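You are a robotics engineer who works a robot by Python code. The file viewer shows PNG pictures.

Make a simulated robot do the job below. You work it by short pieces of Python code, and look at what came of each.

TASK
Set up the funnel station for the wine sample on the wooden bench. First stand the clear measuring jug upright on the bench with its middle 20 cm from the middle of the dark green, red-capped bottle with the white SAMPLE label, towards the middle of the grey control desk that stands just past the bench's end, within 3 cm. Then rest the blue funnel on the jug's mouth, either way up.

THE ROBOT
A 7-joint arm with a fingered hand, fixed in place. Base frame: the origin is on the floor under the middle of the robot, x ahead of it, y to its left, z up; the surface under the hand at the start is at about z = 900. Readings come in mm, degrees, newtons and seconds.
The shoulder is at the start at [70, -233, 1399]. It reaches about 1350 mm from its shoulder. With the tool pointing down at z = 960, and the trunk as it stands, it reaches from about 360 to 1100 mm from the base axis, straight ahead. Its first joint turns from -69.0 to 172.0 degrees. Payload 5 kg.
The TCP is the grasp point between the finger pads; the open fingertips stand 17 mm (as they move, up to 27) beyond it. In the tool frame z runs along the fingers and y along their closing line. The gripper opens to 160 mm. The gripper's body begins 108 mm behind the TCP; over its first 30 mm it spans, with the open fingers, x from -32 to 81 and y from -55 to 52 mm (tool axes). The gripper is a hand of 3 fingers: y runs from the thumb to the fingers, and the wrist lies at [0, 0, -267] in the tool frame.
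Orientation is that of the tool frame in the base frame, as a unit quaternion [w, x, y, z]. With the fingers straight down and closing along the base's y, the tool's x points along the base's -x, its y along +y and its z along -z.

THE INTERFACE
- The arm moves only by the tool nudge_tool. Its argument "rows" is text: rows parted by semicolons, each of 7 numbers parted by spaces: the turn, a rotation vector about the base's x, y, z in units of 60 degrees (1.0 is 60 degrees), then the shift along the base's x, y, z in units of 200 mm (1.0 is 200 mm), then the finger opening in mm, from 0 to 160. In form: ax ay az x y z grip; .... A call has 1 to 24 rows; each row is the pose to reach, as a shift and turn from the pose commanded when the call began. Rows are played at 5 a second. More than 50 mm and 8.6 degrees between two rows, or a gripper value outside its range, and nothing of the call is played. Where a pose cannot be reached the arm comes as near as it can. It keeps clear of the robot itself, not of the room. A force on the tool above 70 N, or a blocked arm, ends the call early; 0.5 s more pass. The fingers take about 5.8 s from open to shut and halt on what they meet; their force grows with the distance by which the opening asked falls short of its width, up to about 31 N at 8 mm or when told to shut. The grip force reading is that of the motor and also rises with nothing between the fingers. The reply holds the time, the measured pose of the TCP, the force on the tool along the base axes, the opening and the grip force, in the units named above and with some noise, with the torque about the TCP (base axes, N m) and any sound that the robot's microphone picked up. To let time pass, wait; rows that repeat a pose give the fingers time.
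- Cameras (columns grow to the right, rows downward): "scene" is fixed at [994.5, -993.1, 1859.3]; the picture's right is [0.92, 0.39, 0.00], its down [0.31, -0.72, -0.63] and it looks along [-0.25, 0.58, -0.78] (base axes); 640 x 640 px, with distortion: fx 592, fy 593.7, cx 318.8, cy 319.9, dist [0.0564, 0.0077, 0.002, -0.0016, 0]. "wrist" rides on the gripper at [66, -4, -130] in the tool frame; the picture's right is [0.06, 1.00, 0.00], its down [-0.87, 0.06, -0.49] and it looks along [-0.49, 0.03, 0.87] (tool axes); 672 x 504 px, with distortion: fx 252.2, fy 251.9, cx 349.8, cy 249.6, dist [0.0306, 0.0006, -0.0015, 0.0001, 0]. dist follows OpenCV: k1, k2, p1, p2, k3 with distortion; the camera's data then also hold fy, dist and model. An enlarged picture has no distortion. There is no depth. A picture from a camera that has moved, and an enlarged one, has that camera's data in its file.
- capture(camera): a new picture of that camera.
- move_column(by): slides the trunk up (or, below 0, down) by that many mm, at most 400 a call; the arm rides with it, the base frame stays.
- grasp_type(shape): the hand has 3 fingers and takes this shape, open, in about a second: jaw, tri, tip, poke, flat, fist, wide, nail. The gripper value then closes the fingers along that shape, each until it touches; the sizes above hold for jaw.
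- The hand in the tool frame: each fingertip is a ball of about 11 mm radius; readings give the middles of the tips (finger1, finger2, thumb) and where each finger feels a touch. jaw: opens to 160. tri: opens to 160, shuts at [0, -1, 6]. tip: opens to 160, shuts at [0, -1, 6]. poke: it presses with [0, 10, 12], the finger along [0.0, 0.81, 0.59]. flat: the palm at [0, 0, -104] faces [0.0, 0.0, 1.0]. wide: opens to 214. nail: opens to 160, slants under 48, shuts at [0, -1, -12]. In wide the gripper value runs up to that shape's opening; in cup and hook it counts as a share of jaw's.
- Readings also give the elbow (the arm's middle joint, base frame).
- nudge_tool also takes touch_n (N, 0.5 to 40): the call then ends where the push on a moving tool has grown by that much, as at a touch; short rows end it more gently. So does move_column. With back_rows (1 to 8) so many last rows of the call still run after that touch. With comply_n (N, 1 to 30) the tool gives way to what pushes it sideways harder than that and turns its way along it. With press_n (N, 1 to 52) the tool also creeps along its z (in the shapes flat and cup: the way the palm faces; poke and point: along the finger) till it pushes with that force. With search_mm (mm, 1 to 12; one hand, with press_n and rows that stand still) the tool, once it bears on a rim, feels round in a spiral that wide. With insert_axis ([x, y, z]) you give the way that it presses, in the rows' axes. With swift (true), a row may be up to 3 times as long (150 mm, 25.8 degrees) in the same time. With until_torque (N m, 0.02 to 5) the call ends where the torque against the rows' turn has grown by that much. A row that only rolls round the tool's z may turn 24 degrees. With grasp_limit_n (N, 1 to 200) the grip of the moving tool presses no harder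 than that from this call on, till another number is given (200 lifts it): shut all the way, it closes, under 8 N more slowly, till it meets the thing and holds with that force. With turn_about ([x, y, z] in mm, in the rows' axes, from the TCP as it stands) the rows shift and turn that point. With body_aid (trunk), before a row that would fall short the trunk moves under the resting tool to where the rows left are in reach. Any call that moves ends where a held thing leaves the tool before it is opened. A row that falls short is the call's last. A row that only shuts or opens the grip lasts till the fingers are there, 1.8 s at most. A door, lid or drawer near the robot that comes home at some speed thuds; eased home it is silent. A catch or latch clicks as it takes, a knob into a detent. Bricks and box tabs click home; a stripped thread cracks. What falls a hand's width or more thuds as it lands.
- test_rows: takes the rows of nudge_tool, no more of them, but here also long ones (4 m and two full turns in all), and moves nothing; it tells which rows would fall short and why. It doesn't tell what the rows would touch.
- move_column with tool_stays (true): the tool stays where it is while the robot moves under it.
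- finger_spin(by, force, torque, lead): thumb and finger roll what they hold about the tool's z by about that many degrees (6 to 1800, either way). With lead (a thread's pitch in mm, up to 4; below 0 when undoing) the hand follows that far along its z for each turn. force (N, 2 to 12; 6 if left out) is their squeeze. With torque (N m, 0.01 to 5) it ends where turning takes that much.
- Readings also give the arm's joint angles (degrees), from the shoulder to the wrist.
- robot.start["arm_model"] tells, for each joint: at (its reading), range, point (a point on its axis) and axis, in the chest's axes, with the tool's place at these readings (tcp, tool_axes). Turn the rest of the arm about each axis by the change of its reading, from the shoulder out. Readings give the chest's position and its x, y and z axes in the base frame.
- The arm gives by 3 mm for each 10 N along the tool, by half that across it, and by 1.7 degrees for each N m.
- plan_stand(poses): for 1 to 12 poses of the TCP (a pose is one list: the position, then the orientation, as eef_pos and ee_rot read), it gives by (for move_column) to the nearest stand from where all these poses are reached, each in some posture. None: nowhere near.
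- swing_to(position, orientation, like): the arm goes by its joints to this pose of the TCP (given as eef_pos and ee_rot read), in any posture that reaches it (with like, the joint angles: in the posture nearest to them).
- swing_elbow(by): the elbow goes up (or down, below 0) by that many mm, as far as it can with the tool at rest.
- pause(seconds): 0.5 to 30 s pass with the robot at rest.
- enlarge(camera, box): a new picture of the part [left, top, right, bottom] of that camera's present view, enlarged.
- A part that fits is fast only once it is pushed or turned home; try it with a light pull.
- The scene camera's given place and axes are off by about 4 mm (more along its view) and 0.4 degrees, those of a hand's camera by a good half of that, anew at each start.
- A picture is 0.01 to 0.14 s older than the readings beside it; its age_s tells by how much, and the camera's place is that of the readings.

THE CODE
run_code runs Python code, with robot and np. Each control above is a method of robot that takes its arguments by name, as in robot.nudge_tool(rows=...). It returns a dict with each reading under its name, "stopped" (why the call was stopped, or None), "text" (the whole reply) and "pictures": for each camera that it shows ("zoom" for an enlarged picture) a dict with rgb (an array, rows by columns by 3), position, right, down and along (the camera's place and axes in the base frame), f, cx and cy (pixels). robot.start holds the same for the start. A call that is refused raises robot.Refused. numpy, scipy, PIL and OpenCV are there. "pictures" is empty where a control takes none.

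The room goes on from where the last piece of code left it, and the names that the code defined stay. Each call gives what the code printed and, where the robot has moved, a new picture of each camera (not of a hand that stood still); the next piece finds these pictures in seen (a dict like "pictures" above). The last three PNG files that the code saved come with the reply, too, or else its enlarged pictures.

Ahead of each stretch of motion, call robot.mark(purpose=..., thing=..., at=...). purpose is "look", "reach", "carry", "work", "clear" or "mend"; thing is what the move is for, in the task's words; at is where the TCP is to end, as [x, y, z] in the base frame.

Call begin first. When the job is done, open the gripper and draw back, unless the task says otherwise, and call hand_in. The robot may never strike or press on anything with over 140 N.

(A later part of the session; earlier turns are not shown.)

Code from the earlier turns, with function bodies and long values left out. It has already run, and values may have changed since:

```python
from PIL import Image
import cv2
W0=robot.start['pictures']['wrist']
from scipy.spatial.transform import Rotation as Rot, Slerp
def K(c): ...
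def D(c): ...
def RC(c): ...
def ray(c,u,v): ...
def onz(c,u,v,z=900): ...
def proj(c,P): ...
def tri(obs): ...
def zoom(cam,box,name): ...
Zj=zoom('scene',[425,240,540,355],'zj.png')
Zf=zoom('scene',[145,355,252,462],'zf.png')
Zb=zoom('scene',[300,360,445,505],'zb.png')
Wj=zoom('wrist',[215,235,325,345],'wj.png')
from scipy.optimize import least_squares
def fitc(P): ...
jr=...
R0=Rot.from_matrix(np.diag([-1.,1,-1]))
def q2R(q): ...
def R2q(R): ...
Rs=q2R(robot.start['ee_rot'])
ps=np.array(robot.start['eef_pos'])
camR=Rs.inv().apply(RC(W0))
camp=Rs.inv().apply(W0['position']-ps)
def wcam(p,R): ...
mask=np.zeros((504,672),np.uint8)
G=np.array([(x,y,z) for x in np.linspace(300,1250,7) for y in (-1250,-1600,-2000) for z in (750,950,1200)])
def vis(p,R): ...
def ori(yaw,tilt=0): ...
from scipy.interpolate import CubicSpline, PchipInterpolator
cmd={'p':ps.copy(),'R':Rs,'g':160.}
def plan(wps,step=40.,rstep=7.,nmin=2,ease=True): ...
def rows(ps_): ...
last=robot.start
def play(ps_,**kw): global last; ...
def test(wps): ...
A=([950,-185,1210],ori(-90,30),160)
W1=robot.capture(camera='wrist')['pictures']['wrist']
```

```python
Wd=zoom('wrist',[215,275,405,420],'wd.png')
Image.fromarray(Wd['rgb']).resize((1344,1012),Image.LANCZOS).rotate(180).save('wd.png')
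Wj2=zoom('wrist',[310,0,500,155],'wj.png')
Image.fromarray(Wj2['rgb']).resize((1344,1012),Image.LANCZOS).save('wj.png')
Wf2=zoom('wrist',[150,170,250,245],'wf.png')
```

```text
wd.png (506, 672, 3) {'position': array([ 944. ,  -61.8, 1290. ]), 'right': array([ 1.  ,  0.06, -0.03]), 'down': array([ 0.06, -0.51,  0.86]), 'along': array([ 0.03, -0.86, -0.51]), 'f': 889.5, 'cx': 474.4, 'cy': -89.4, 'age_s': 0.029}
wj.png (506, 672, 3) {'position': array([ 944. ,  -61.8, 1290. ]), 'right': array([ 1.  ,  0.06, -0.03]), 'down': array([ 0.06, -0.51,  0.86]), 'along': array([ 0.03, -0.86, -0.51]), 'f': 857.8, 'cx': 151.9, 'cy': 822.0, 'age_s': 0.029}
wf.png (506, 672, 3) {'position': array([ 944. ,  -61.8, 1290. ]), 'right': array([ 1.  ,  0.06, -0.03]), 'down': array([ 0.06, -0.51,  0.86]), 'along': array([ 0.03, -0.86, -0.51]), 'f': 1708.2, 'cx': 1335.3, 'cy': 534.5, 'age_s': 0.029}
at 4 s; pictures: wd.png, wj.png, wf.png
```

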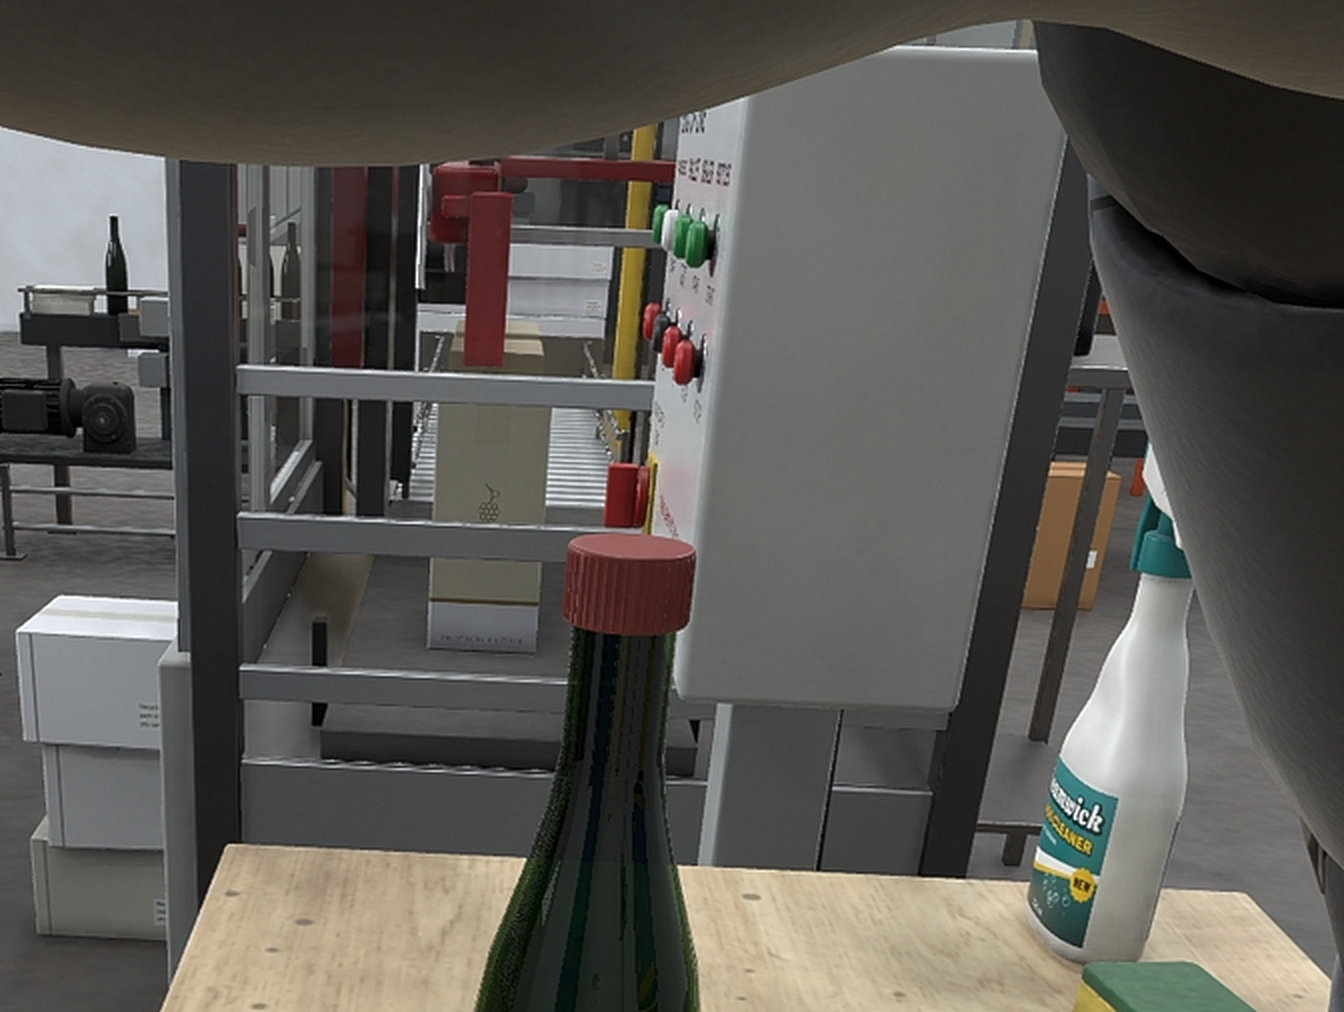

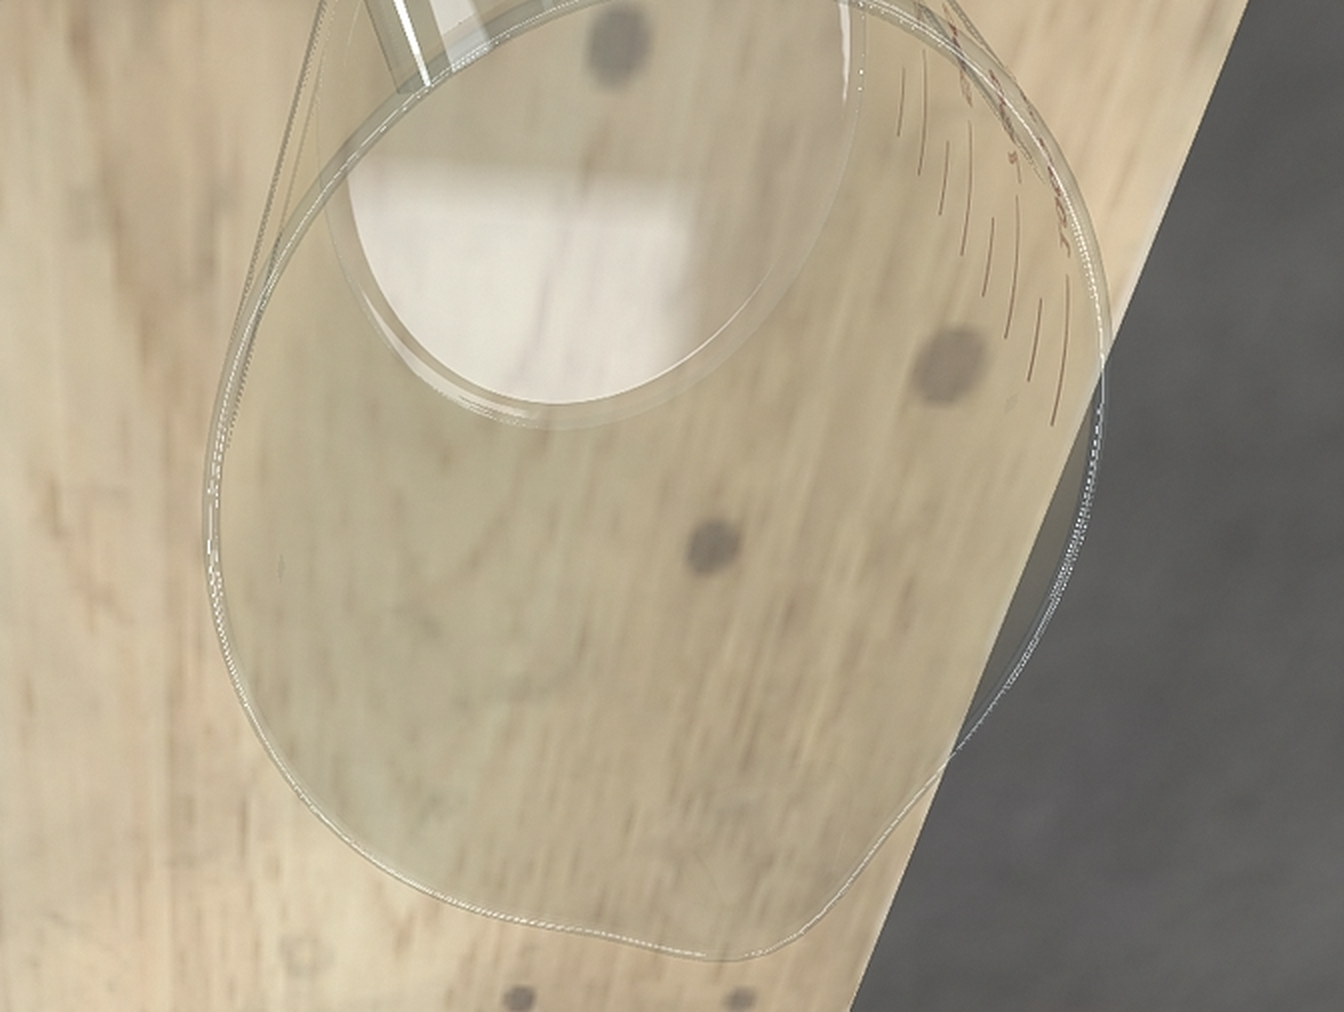

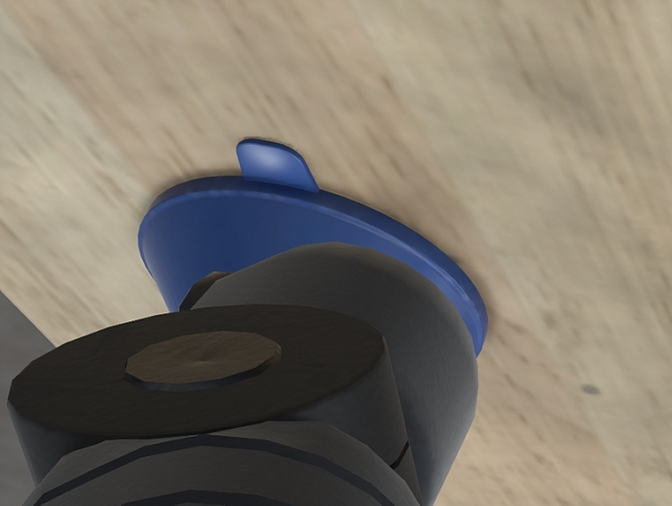

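```python
def un(u,v): return ((1343-u+.5)/2-.5,(1011-v+.5)/2-.5)
def h2(u,v): return ((u+.5)/2-.5,(v+.5)/2-.5)
def ony(c,u,v,y):
    d=ray(c,u,v);o=c['position'];return o+d*(y-o[1])/d[1]
print('bench end',onz(Wd,*un(228,845)),onz(Wd,*un(1247,893)),'spray',onz(Wd,*un(1090,945)))
print('cap',tri([(Wd,*un(631,548)),(Zb,364,92)]))
B=np.array([902.,-563.3])
for y in (-1300,-1400,-1500,-1600):
    a=ony(Wd,*un(678,697),y);b=ony(Wd,*un(957,710),y);t=ony(Wd,*un(960,50),y)
    d=ray(Wd,*un(665,250));far=Wd['position']+d*(a[0]-Wd['position'][0])/d[0]
    mid=np.array([(a[0]+b[0])/2,(y+far[1])/2])
    post=ony(Wd,*un(772,760),mid[1])
    v=(mid-B)/np.linalg.norm(mid-B)
    print(y,a,b,t,far,mid,post,B+200*v)
ro=[(203,500),(212,400),(240,320),(285,232),(340,152),(400,95),(490,40),(1108,330),(1107,420),(1090,530),(1050,630),(1010,690),(210,600),(240,710),(290,795),(350,853),(1070,180),(1010,85)]
ri=[(219,500),(229,400),(257,322),(298,240),(352,163),(410,105),(495,50),(1093,330),(1093,420),(1077,528),(1040,622),(1003,684),(221,598),(249,705),(297,790),(355,847)]
for z in (1040,1042,1044,1046):
    print(z,fitc([onz(Wj2,*h2(*p),z) for p in ro]),fitc([onz(Wj2,*h2(*p),z) for p in ri]),fitc([onz(Zj,*p,z) for p in jr])[0])
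print(onz(Wj2,*h2(617,45)),onz(Wj2,*h2(950,365)))
print('spout',onz(Wj2,*h2(750,958),1043))
print('tab',onz(Zf,481,195,902),onz(Zf,417,215,902),onz(Zf,472,254,902))
```

```text
bench end [ 1095.39 -1129.48   900.  ] [  459.67 -1134.54   900.  ] spray [  583.75 -1035.6    900.  ]
cap (array([ 903.53, -563.18, 1196.04]), [np.float64(1.453580808631996), np.float64(1.4535808086321347)])
-1300 [  805.58 -1300.     960.61] [  614.58 -1300.     960.67] [  685.89 -1300.    1340.56] [  805.58 -1781.12  1210.19] [  710.08 -1540.56] [  694.76 -1540.56   847.87] [ 863.46 -759.55]
-1400 [  794.4  -1400.     934.01] [  587.98 -1400.     934.07] [  665.04 -1400.    1344.65] [  794.4  -1919.98  1203.74] [  691.19 -1659.99] [  674.63 -1659.99   812.17] [ 864.25 -759.7 ]
-1500 [  783.22 -1500.     907.41] [  561.37 -1500.     907.47] [  644.2  -1500.    1348.73] [  783.22 -2058.84  1197.29] [  672.29 -1779.42] [  654.5  -1779.42   776.46] [ 864.88 -759.82]
-1600 [  772.04 -1600.     880.8 ] [  534.77 -1600.     880.88] [  623.35 -1600.    1352.81] [  772.04 -2197.69  1190.85] [  653.4  -1898.85] [  634.37 -1898.85   740.75] [ 865.4  -759.92]
1040 (array([ 988.67, -185.28,   59.86]), np.float64(0.7401222623725587)) (array([ 988.64, -185.37,   58.19]), np.float64(0.6635583147225645)) [ 986.82 -175.06   59.6 ]
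1042 (array([ 988.31, -184.29,   59.38]), np.float64(0.7342012832750342)) (array([ 988.28, -184.38,   57.73]), np.float64(0.6582498482874755)) [ 986.84 -177.06   59.46]
1044 (array([ 987.95, -183.31,   58.9 ]), np.float64(0.7282803056944402)) (array([ 987.93, -183.39,   57.26]), np.float64(0.6529413818236165)) [ 986.86 -179.05   59.31]
1046 (array([ 987.6 , -182.32,   58.43]), np.float64(0.7223593279892526)) (array([ 987.57, -182.4 ,   56.8 ]), np.float64(0.6476329153038378)) [ 986.88 -181.05   59.17]
[ 991.73 -172.54  900.  ] [1066.44 -215.42  900.  ]
spout [1020.77 -245.18 1043.  ]
tab [ 593.04 -504.6   902.  ] [ 578.13 -519.05  902.  ] [ 600.95 -524.78  902.  ]
at 4 s; pictures: none, as the robot has not moved
```

```python
Zh=zoom('scene',[410,75,575,240],'zh.png')
pm=np.array(last['eef_pos']);Rm=q2R(last['ee_rot'])
im=Zh['rgb'].copy()
for t in last['fingertips']:
    u,v=proj(Zh,pm+Rm.apply(t))[0]; cv2.circle(im,(int(u),int(v)),3,(255,0,0),-1)
for y in range(-100,101,20):
    a,b=proj(Zh,pm+Rm.apply([[0,y,-120],[0,y,20]])); cv2.line(im,tuple(a.astype(int)),tuple(b.astype(int)),(0,255,0),1)
for z in range(-120,21,20):
    a,b=proj(Zh,pm+Rm.apply([[0,-100,z],[0,100,z]])); cv2.line(im,tuple(a.astype(int)),tuple(b.astype(int)),(0,255,0),1)
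Image.fromarray(im).resize((1280,1280),Image.LANCZOS).save('zh2.png')
```

```text
zh.png (640, 640, 3) {'position': array([ 994.5, -993.1, 1859.3]), 'right': array([0.92, 0.39, 0.  ]), 'down': array([ 0.31, -0.72, -0.63]), 'along': array([-0.25,  0.58, -0.78]), 'f': 2320.6, 'cx': -355.2, 'cy': 949.8, 'age_s': 0.092}
at 4 s; pictures: zh.png, zh2.png
```

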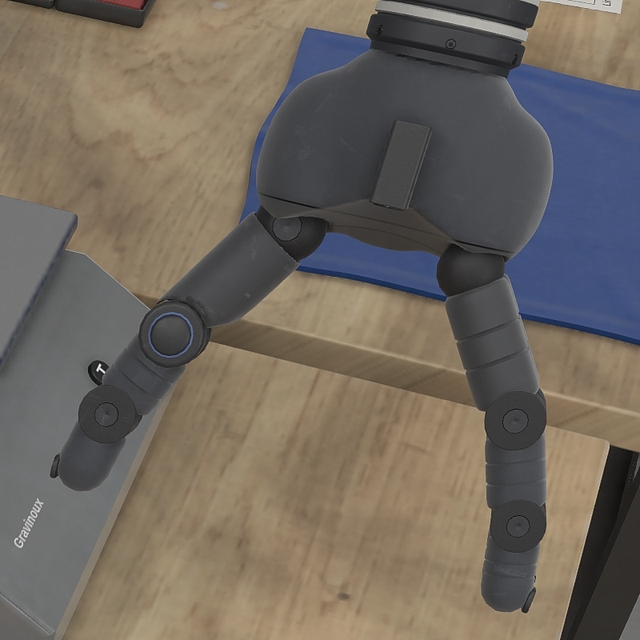

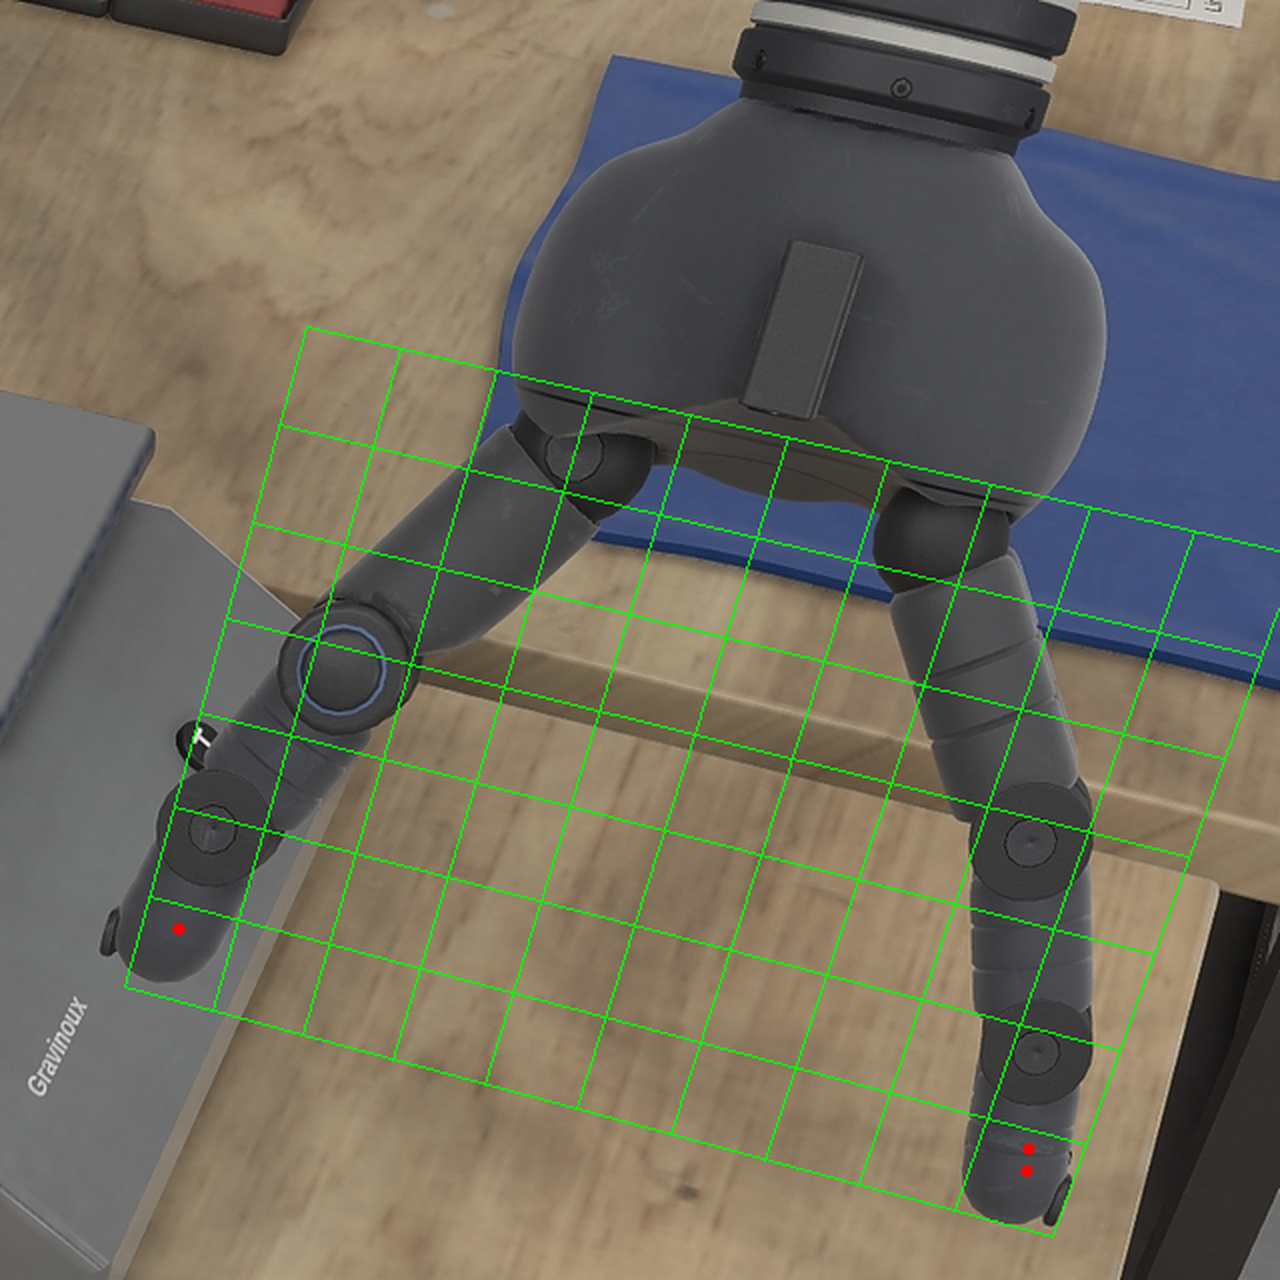

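```python
J=np.array([987,-180.5])
robot.mark(purpose='reach',thing='clear measuring jug',at=[986.5,-180.5,1026])
play(plan([([985,-180.5,1095],ori(-90),156),([986.5,-180.5,1026],ori(-90),146)],step=25,rstep=6))
W2=robot.capture(camera='wrist')['pictures']['wrist']
def circ(c,z,r,n=72): t=np.linspace(0,2*np.pi,n,endpoint=False); return np.c_[c[0]+r*np.cos(t),c[1]+r*np.sin(t),np.full(n,z)]
def overlay(c,Ps,name,s=2):
    im=cv2.resize(c['rgb'],None,fx=s,fy=s,interpolation=cv2.INTER_CUBIC)
    for P in Ps:
        for u,v in proj(c,P): cv2.circle(im,(int(round((u+.5)*s-.5)),int(round((v+.5)*s-.5))),2,(255,0,0),-1)
    Image.fromarray(im).save(name)
overlay(W2,[circ(J,1044,59),circ(J,900,48.8)],'o.png')
```

```text
time_s: 6.6
eef_pos: [982.8, -175.5, 1050.6]
ee_rot: [-0.038, 0.704, 0.709, -0.028]
contact_force: [-1.3, -5.2, 40.9]
torque: [-0.04, 3.46, 0.5]
opening: 142.5
finger_force: 0.1
shape: jaw
fingertips: [[14.6, 64.1, 11.8], [-14.8, 64.0, 13.1], [0.3, -84.0, 5.3]]
touch: [-, -, [-0.6, -83.3, 12.7]]
joint angles: [104.9, 12.3, -129.7, 55.4, -70.9, 36.3, 132.1]
elbow: [613.6, -324.3, 1518.5]
joints allow a turn about the tool's z of: [40.0, -320.0]
trunk travel left (down, up): [-789.0, 151.0]
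chest position: [1.7, -3.2, 1398.1]
chest axes: [[1.0, -0.0001, -0.0016], [0.0001, 1.0, 0.0022], [0.0016, -0.0022, 1.0]]
at 7 s; pictures: scene, wrist, o.png
```

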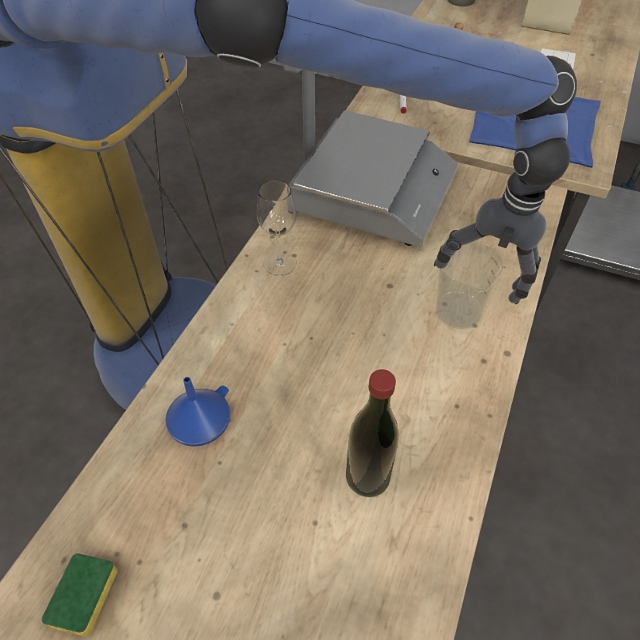

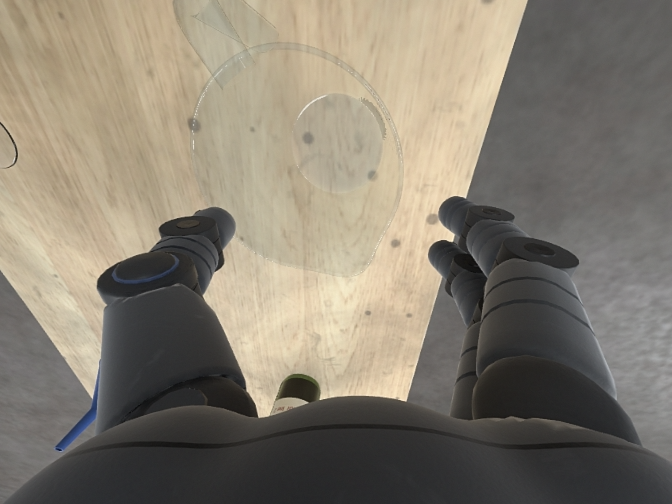

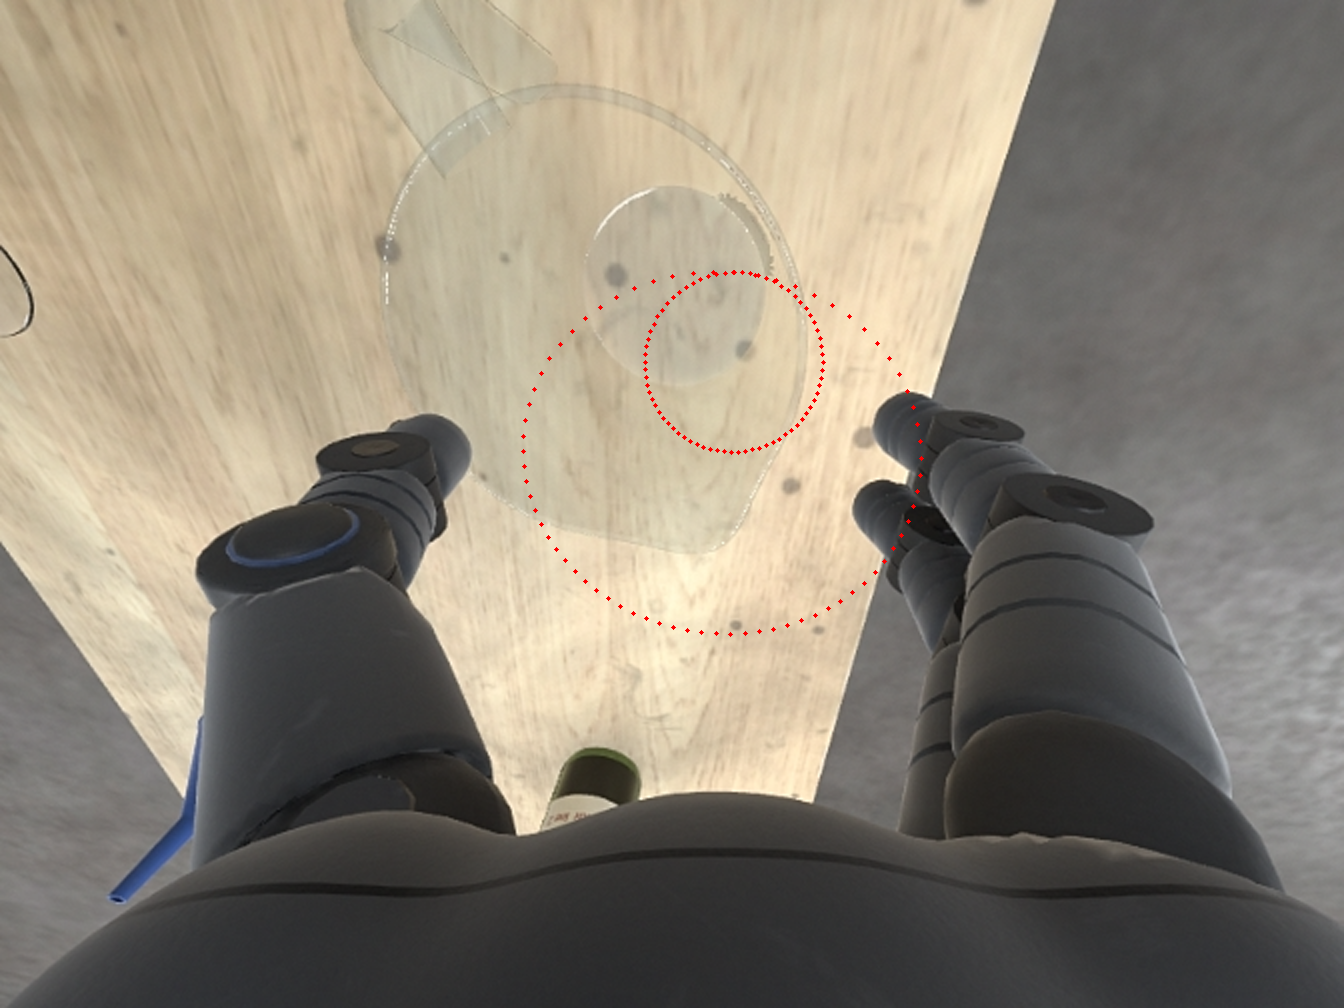

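```python
print(last['stopped'],cmd['p'])
r=robot.capture(camera='wrist');print(r['text']);W2=r['pictures']['wrist']
Zj2=zoom('scene',[415,205,550,340],'zj.png')
Image.fromarray(Zj2['rgb']).resize((1280,1280),Image.LANCZOS).save('zj.png')
Wj3=zoom('wrist',[130,0,510,290],'wj.png')
Image.fromarray(Wj3['rgb']).resize((1344,1012),Image.LANCZOS).save('wj.png')
```

```text
None [ 986.5 -180.5 1026. ]
taken
zj.png (640, 640, 3) {'position': array([ 994.5, -993.1, 1859.3]), 'right': array([0.92, 0.39, 0.  ]), 'down': array([ 0.31, -0.72, -0.63]), 'along': array([-0.25,  0.58, -0.78]), 'f': 2819.3, 'cx': -455.5, 'cy': 544.7, 'age_s': 0.079}
wj.png (506, 672, 3) {'position': array([ 987. , -113.2, 1165.5]), 'right': array([ 1.  ,  0.07, -0.07]), 'down': array([ 0.09, -0.87,  0.48]), 'along': array([-0.02, -0.49, -0.87]), 'f': 451.8, 'cx': 386.7, 'cy': 433.0, 'age_s': 0.049}
at 7 s; pictures: zj.png, wj.png
```

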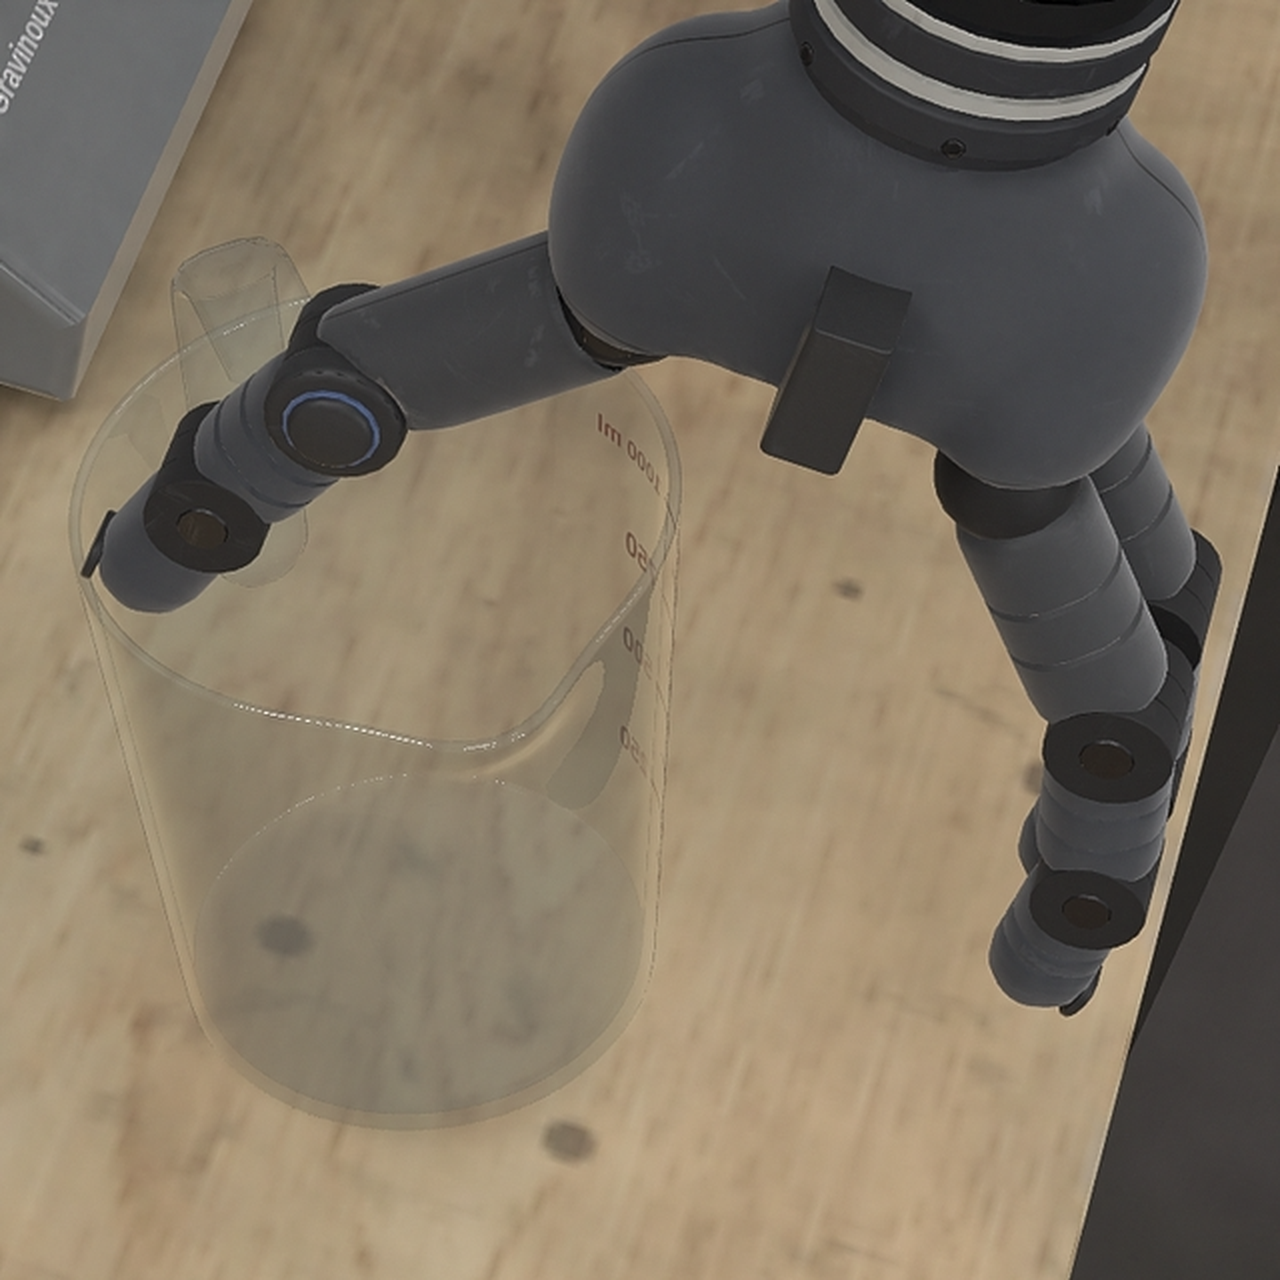

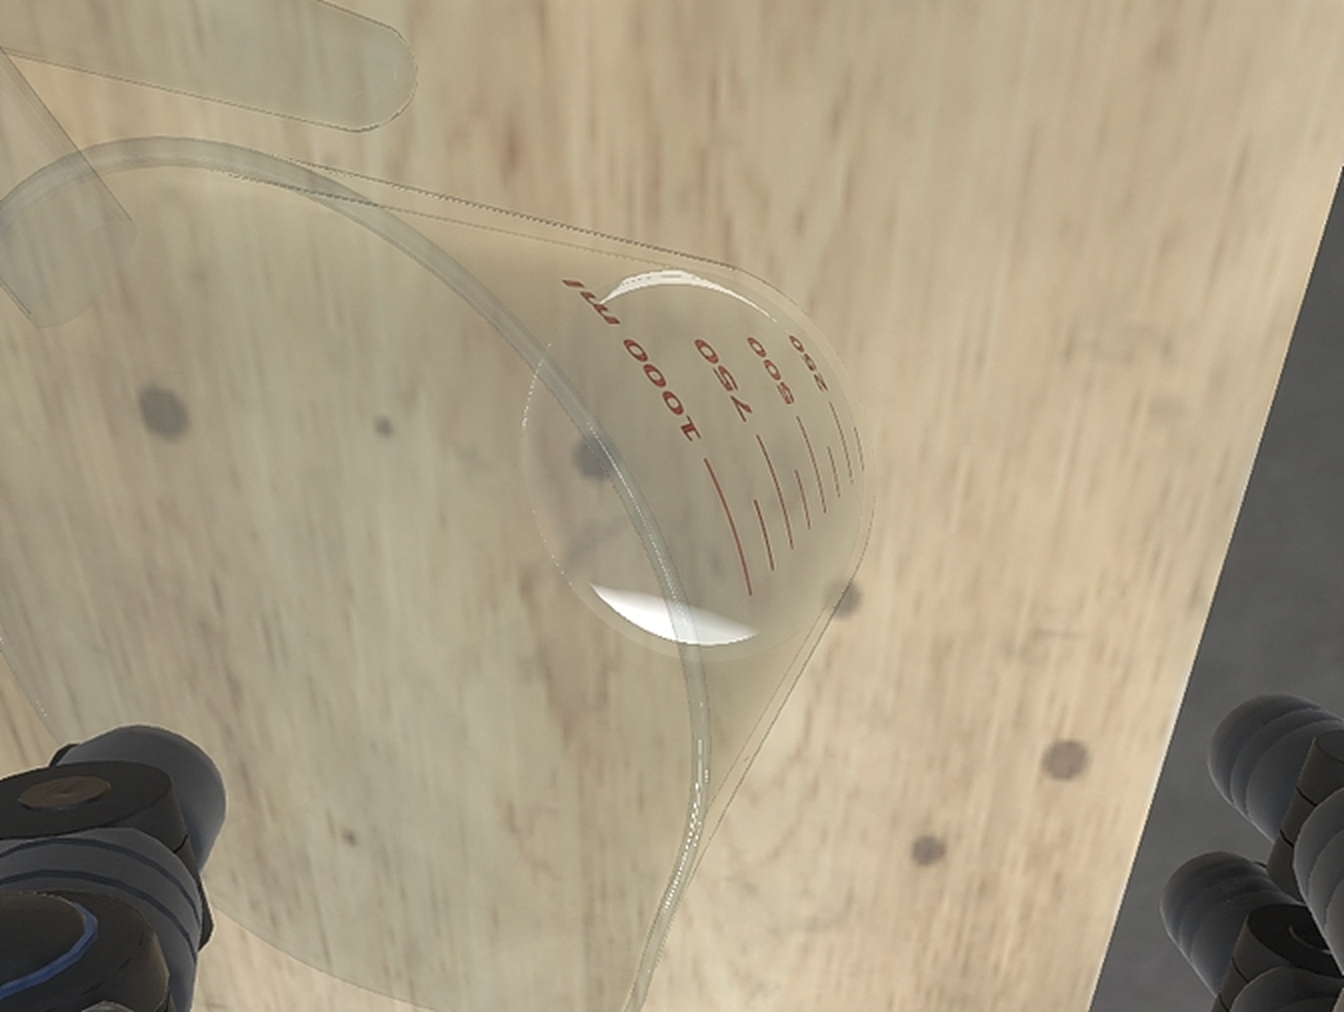

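```python
Zj3=zoom('scene',[415,205,550,340],'zj.png')
Image.fromarray(Zj3['rgb']).resize((1280,1280),Image.LANCZOS).save('zj.png')
r=robot.capture(camera='wrist');W3=r['pictures']['wrist'];print({k:v for k,v in r.items() if k!='pictures'})
print(W3['position'],RC(W3))
Image.fromarray(W3['rgb']).resize((1344,1008),Image.LANCZOS).save('w.png')
```

```text
zj.png (640, 640, 3) {'position': array([ 994.5, -993.1, 1859.3]), 'right': array([0.92, 0.39, 0.  ]), 'down': array([ 0.31, -0.72, -0.63]), 'along': array([-0.25,  0.58, -0.78]), 'f': 2819.3, 'cx': -455.5, 'cy': 544.7, 'age_s': 0.079}
{'stopped': None, 'text': 'taken', 'taken': ''}
[ 987.  -113.2 1165.5] [[ 1.    0.07 -0.07]
 [ 0.09 -0.87  0.48]
 [-0.02 -0.49 -0.87]]
at 7 s; pictures: zj.png, w.png
```

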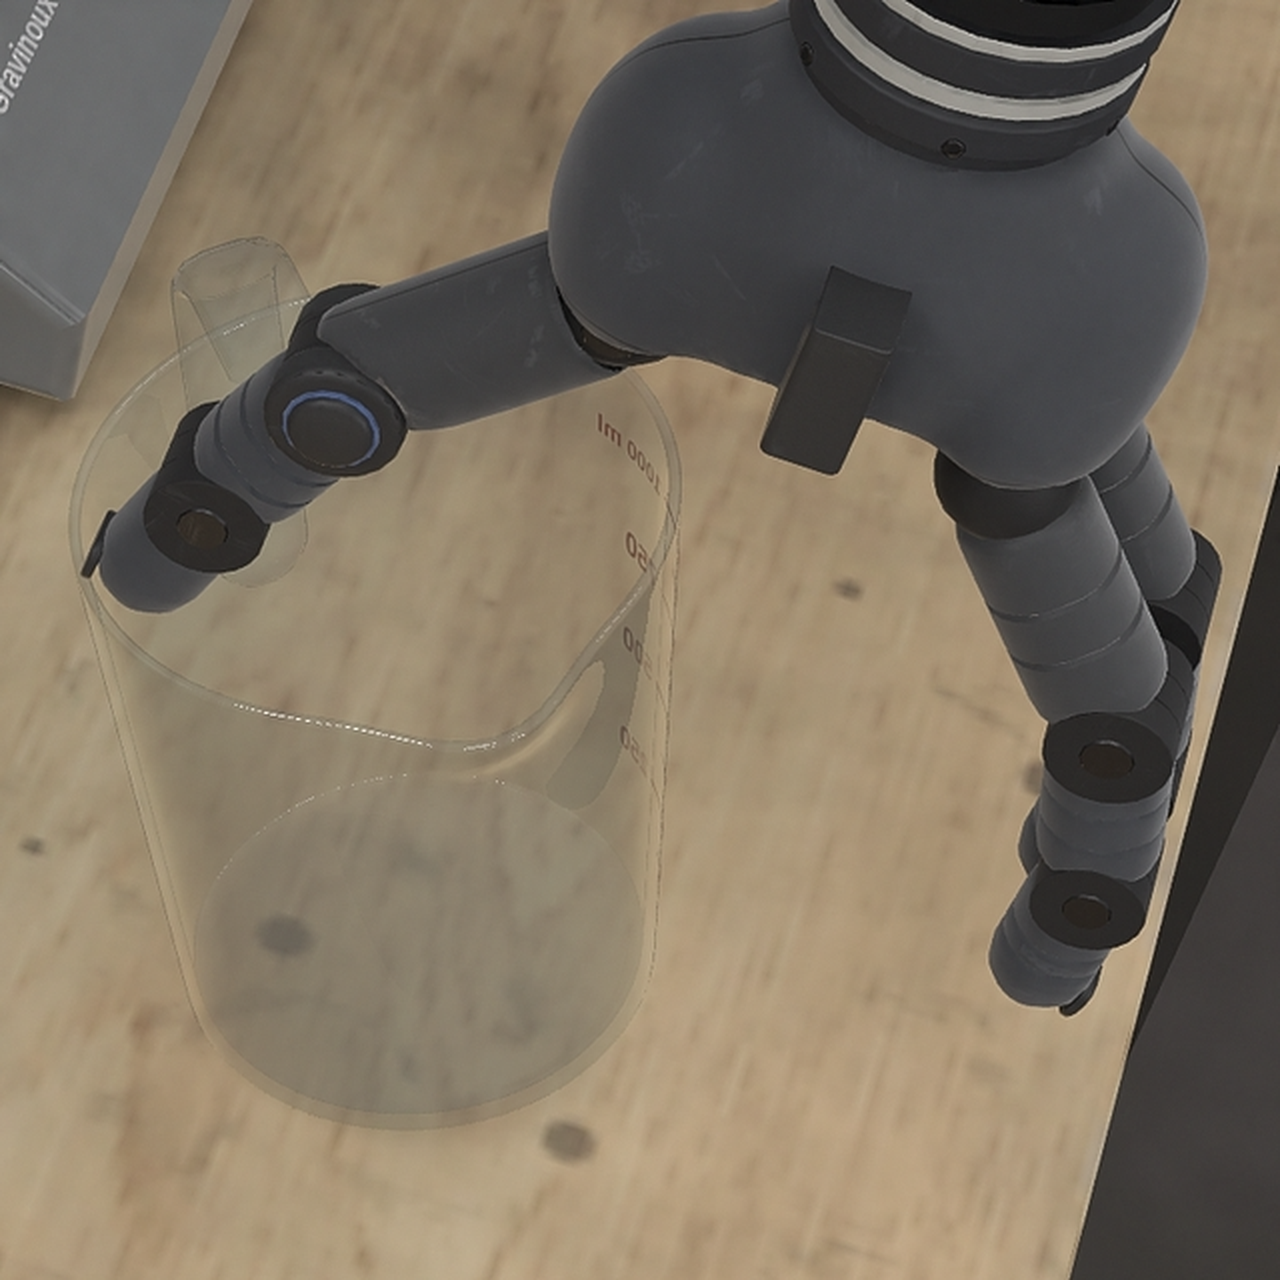

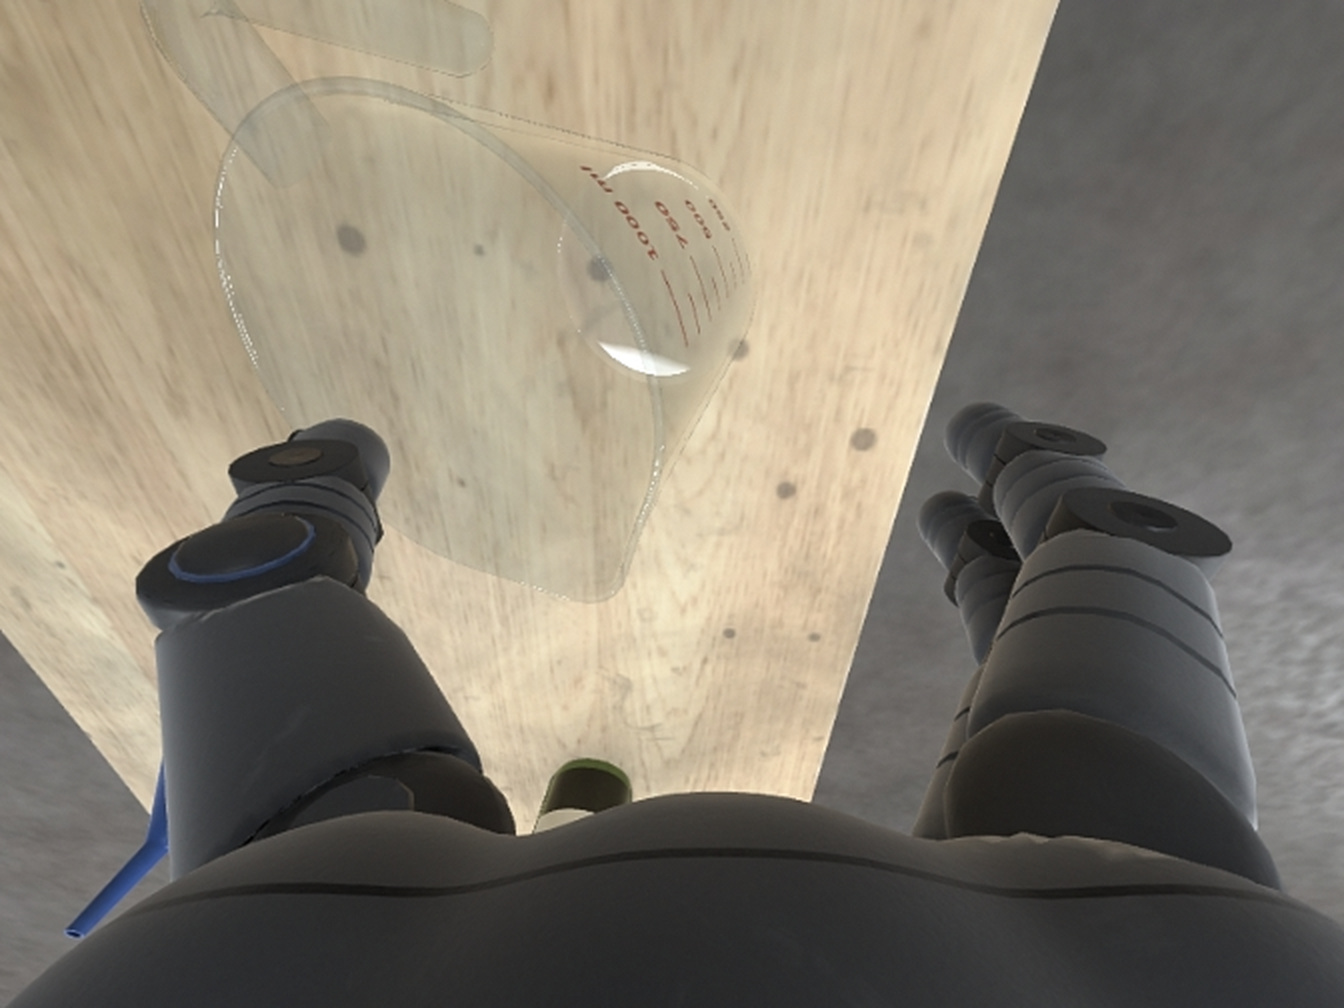

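```python
def toolpose(c):
    R=Rot.align_vectors(RC(c),camR)[0]; return c['position']-R.apply(camp),R
pm,Rm=toolpose(W3);print(pm,np.degrees((Rm*cmd['R'].inv()).as_rotvec()))
rimobs=[(Zj3,h2(*p)) for p in [(74,520),(88,455),(130,392),(180,352),(250,315),(85,590),(125,645),(180,682),(650,398),(674,470),(672,530)]]+[(W3,h2(*p)) for p in [(217,230),(230,150),(280,97),(345,82),(420,102),(500,155),(570,228),(620,305),(652,385),(230,300),(256,360)]]
baseobs=[(Zj3,h2(*p)) for p in [(215,1045),(270,1097),(340,1122),(410,1130),(490,1119),(570,1083),(630,1025),(655,970)]]+[(Wj3,h2(*p)) for p in [(740,270),(800,310),(850,380),(875,470),(862,560)]]
def circres(obs,C,ax,r):
    out=[]
    for c,p in obs:
        d=ray(c,*p);o=c['position'];X=o+d*((C-o)@ax)/(d@ax);out.append(np.linalg.norm(X-C)-r)
    return out
def f(x):
    ax=np.array([x[3],x[4],1]);ax/=np.linalg.norm(ax)
    return circres(rimobs,x[:3]+144*ax,ax,58.2)+circres(baseobs,x[:3],ax,48.8)
s=least_squares(f,[960,-150,915,-.3,0]);ax=np.array([s.x[3],s.x[4],1]);ax/=np.linalg.norm(ax);Cb=s.x[:3]
print(Cb,ax,np.degrees(np.arccos(ax[2])),np.abs(s.fun).max())
dn=np.array([0,0,-1.])+ax*ax[2];dn/=np.linalg.norm(dn);piv=Cb+48.8*dn;print('pivot',piv,'rim c',Cb+144*ax,'rim low',Cb+144*ax+58*dn)
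th,e=tri([(Zj3,*h2(157,556)),(W3,*h2(340,462))]);print('thumb',th,e,Rm.inv().apply(th-pm))
q=th-Cb;print('height in jug',q@ax,'radial',np.linalg.norm(q-(q@ax)*ax),q-(q@ax)*ax)
rv=np.cross(ax,[0,0,1]);rv=rv/np.linalg.norm(rv)*np.arccos(ax[2])
for k in (0,.25,.5,.75,1): print(k,piv+Rot.from_rotvec(rv*k).apply(th-piv),piv+Rot.from_rotvec(rv*k).apply(Cb+144*ax-piv))
print('fingers',tri([(Zj3,*h2(1045,953)),(W3,*h2(950,520))]))
```

```text
[ 983.9  -177.89 1035.59] [0.13 3.8  0.43]
[ 949.24 -139.93  909.63] [-0.23 -0.1   0.97] 14.751863322816451 5.640658217550808
pivot [ 905.99 -158.81  897.2 ] rim c [ 915.64 -154.6  1048.88] rim low [ 864.24 -177.04 1034.11]
thumb [ 880.77 -179.95 1043.5 ] [np.float64(2.428286811045806), np.float64(2.428286811045782)] [  -1.26 -103.44   -1.05]
height in jug 149.51464866233502 radial 43.08872440507873 [-33.58 -24.79 -10.71]
0 [ 880.77 -179.95 1043.5 ] [ 915.64 -154.6  1048.88]
0.25 [ 889.46 -176.15 1045.23] [ 924.56 -150.7  1047.89]
0.5 [ 898.23 -172.33 1046.34] [ 933.41 -146.84 1046.27]
0.75 [ 907.04 -168.48 1046.84] [ 942.14 -143.03 1044.04]
1 [ 915.87 -164.63 1046.71] [ 950.72 -139.28 1041.2 ]
fingers (array([1064.17, -192.19, 1021.66]), [np.float64(0.8139188826888069), np.float64(0.8139188826887791)])
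at 7 s; pictures: none, as the robot has not moved
```

```python
print(np.round(s.fun,1))
for p in [(738,349),(598,268),(863,439)]: print(onz(W3,*h2(*p)))
print(onz(Zj3,*h2(569,1141)),onz(Zj3,*h2(285,935)))
def circ3(C,ax,r,n=72):
    a=np.cross(ax,[0,1,0]);a/=np.linalg.norm(a);b=np.cross(ax,a);t=np.linspace(0,2*np.pi,n,endpoint=False)[:,None];return C+r*(np.cos(t)*a+np.sin(t)*b)
overlay(Zj3,[circ3(Cb,ax,48.8),circ3(Cb+144*ax,ax,58.2)],'o1.png');overlay(W3,[circ3(Cb,ax,48.8),circ3(Cb+144*ax,ax,58.2)],'o2.png')
def f2(x):
    ax=np.array([x[3],x[4],1]);ax/=np.linalg.norm(ax)
    return circres(rimobs,x[:3]+x[5]*ax,ax,x[6])+circres(baseobs,x[:3],ax,x[7])
s2=least_squares(f2,[*s.x,144,58,48.8]);print(s2.x,np.round(s2.fun,1))
```

```text
[ 1.5  3.2  4.7  5.1  5.6  0.5 -0.8 -2.2  2.3  0.8  0.7 -4.1 -3.6 -3.
 -1.9 -1.4 -1.2 -0.8  0.1  1.5 -4.2 -4.6  1.3  0.5 -1.1 -1.6 -1.8 -1.6
 -0.8  0.2 -2.  -1.6 -0.6  1.2  2.7]
[ 993.04 -170.95  900.  ]
[ 921.64 -138.92  900.  ]
[1066.64 -213.5   900.  ]
[ 990.64 -169.65  900.  ] [ 918.09 -136.92  900.  ]
[ 948.37 -142.38  915.17   -0.25   -0.09  138.01   58.37   50.18] [ 1.2  3.1  5.   5.5  6.4  0.1 -1.1 -2.3  2.5  0.9  0.8 -3.5 -3.2 -2.9
 -2.  -1.7 -1.5 -1.   0.   1.5 -3.6 -4.3  0.6  0.9  0.1  0.  -0.2 -0.4
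 -0.7 -0.6 -1.1 -0.6  0.   0.9  1. ]
at 7 s; pictures: o1.png, o2.png
```

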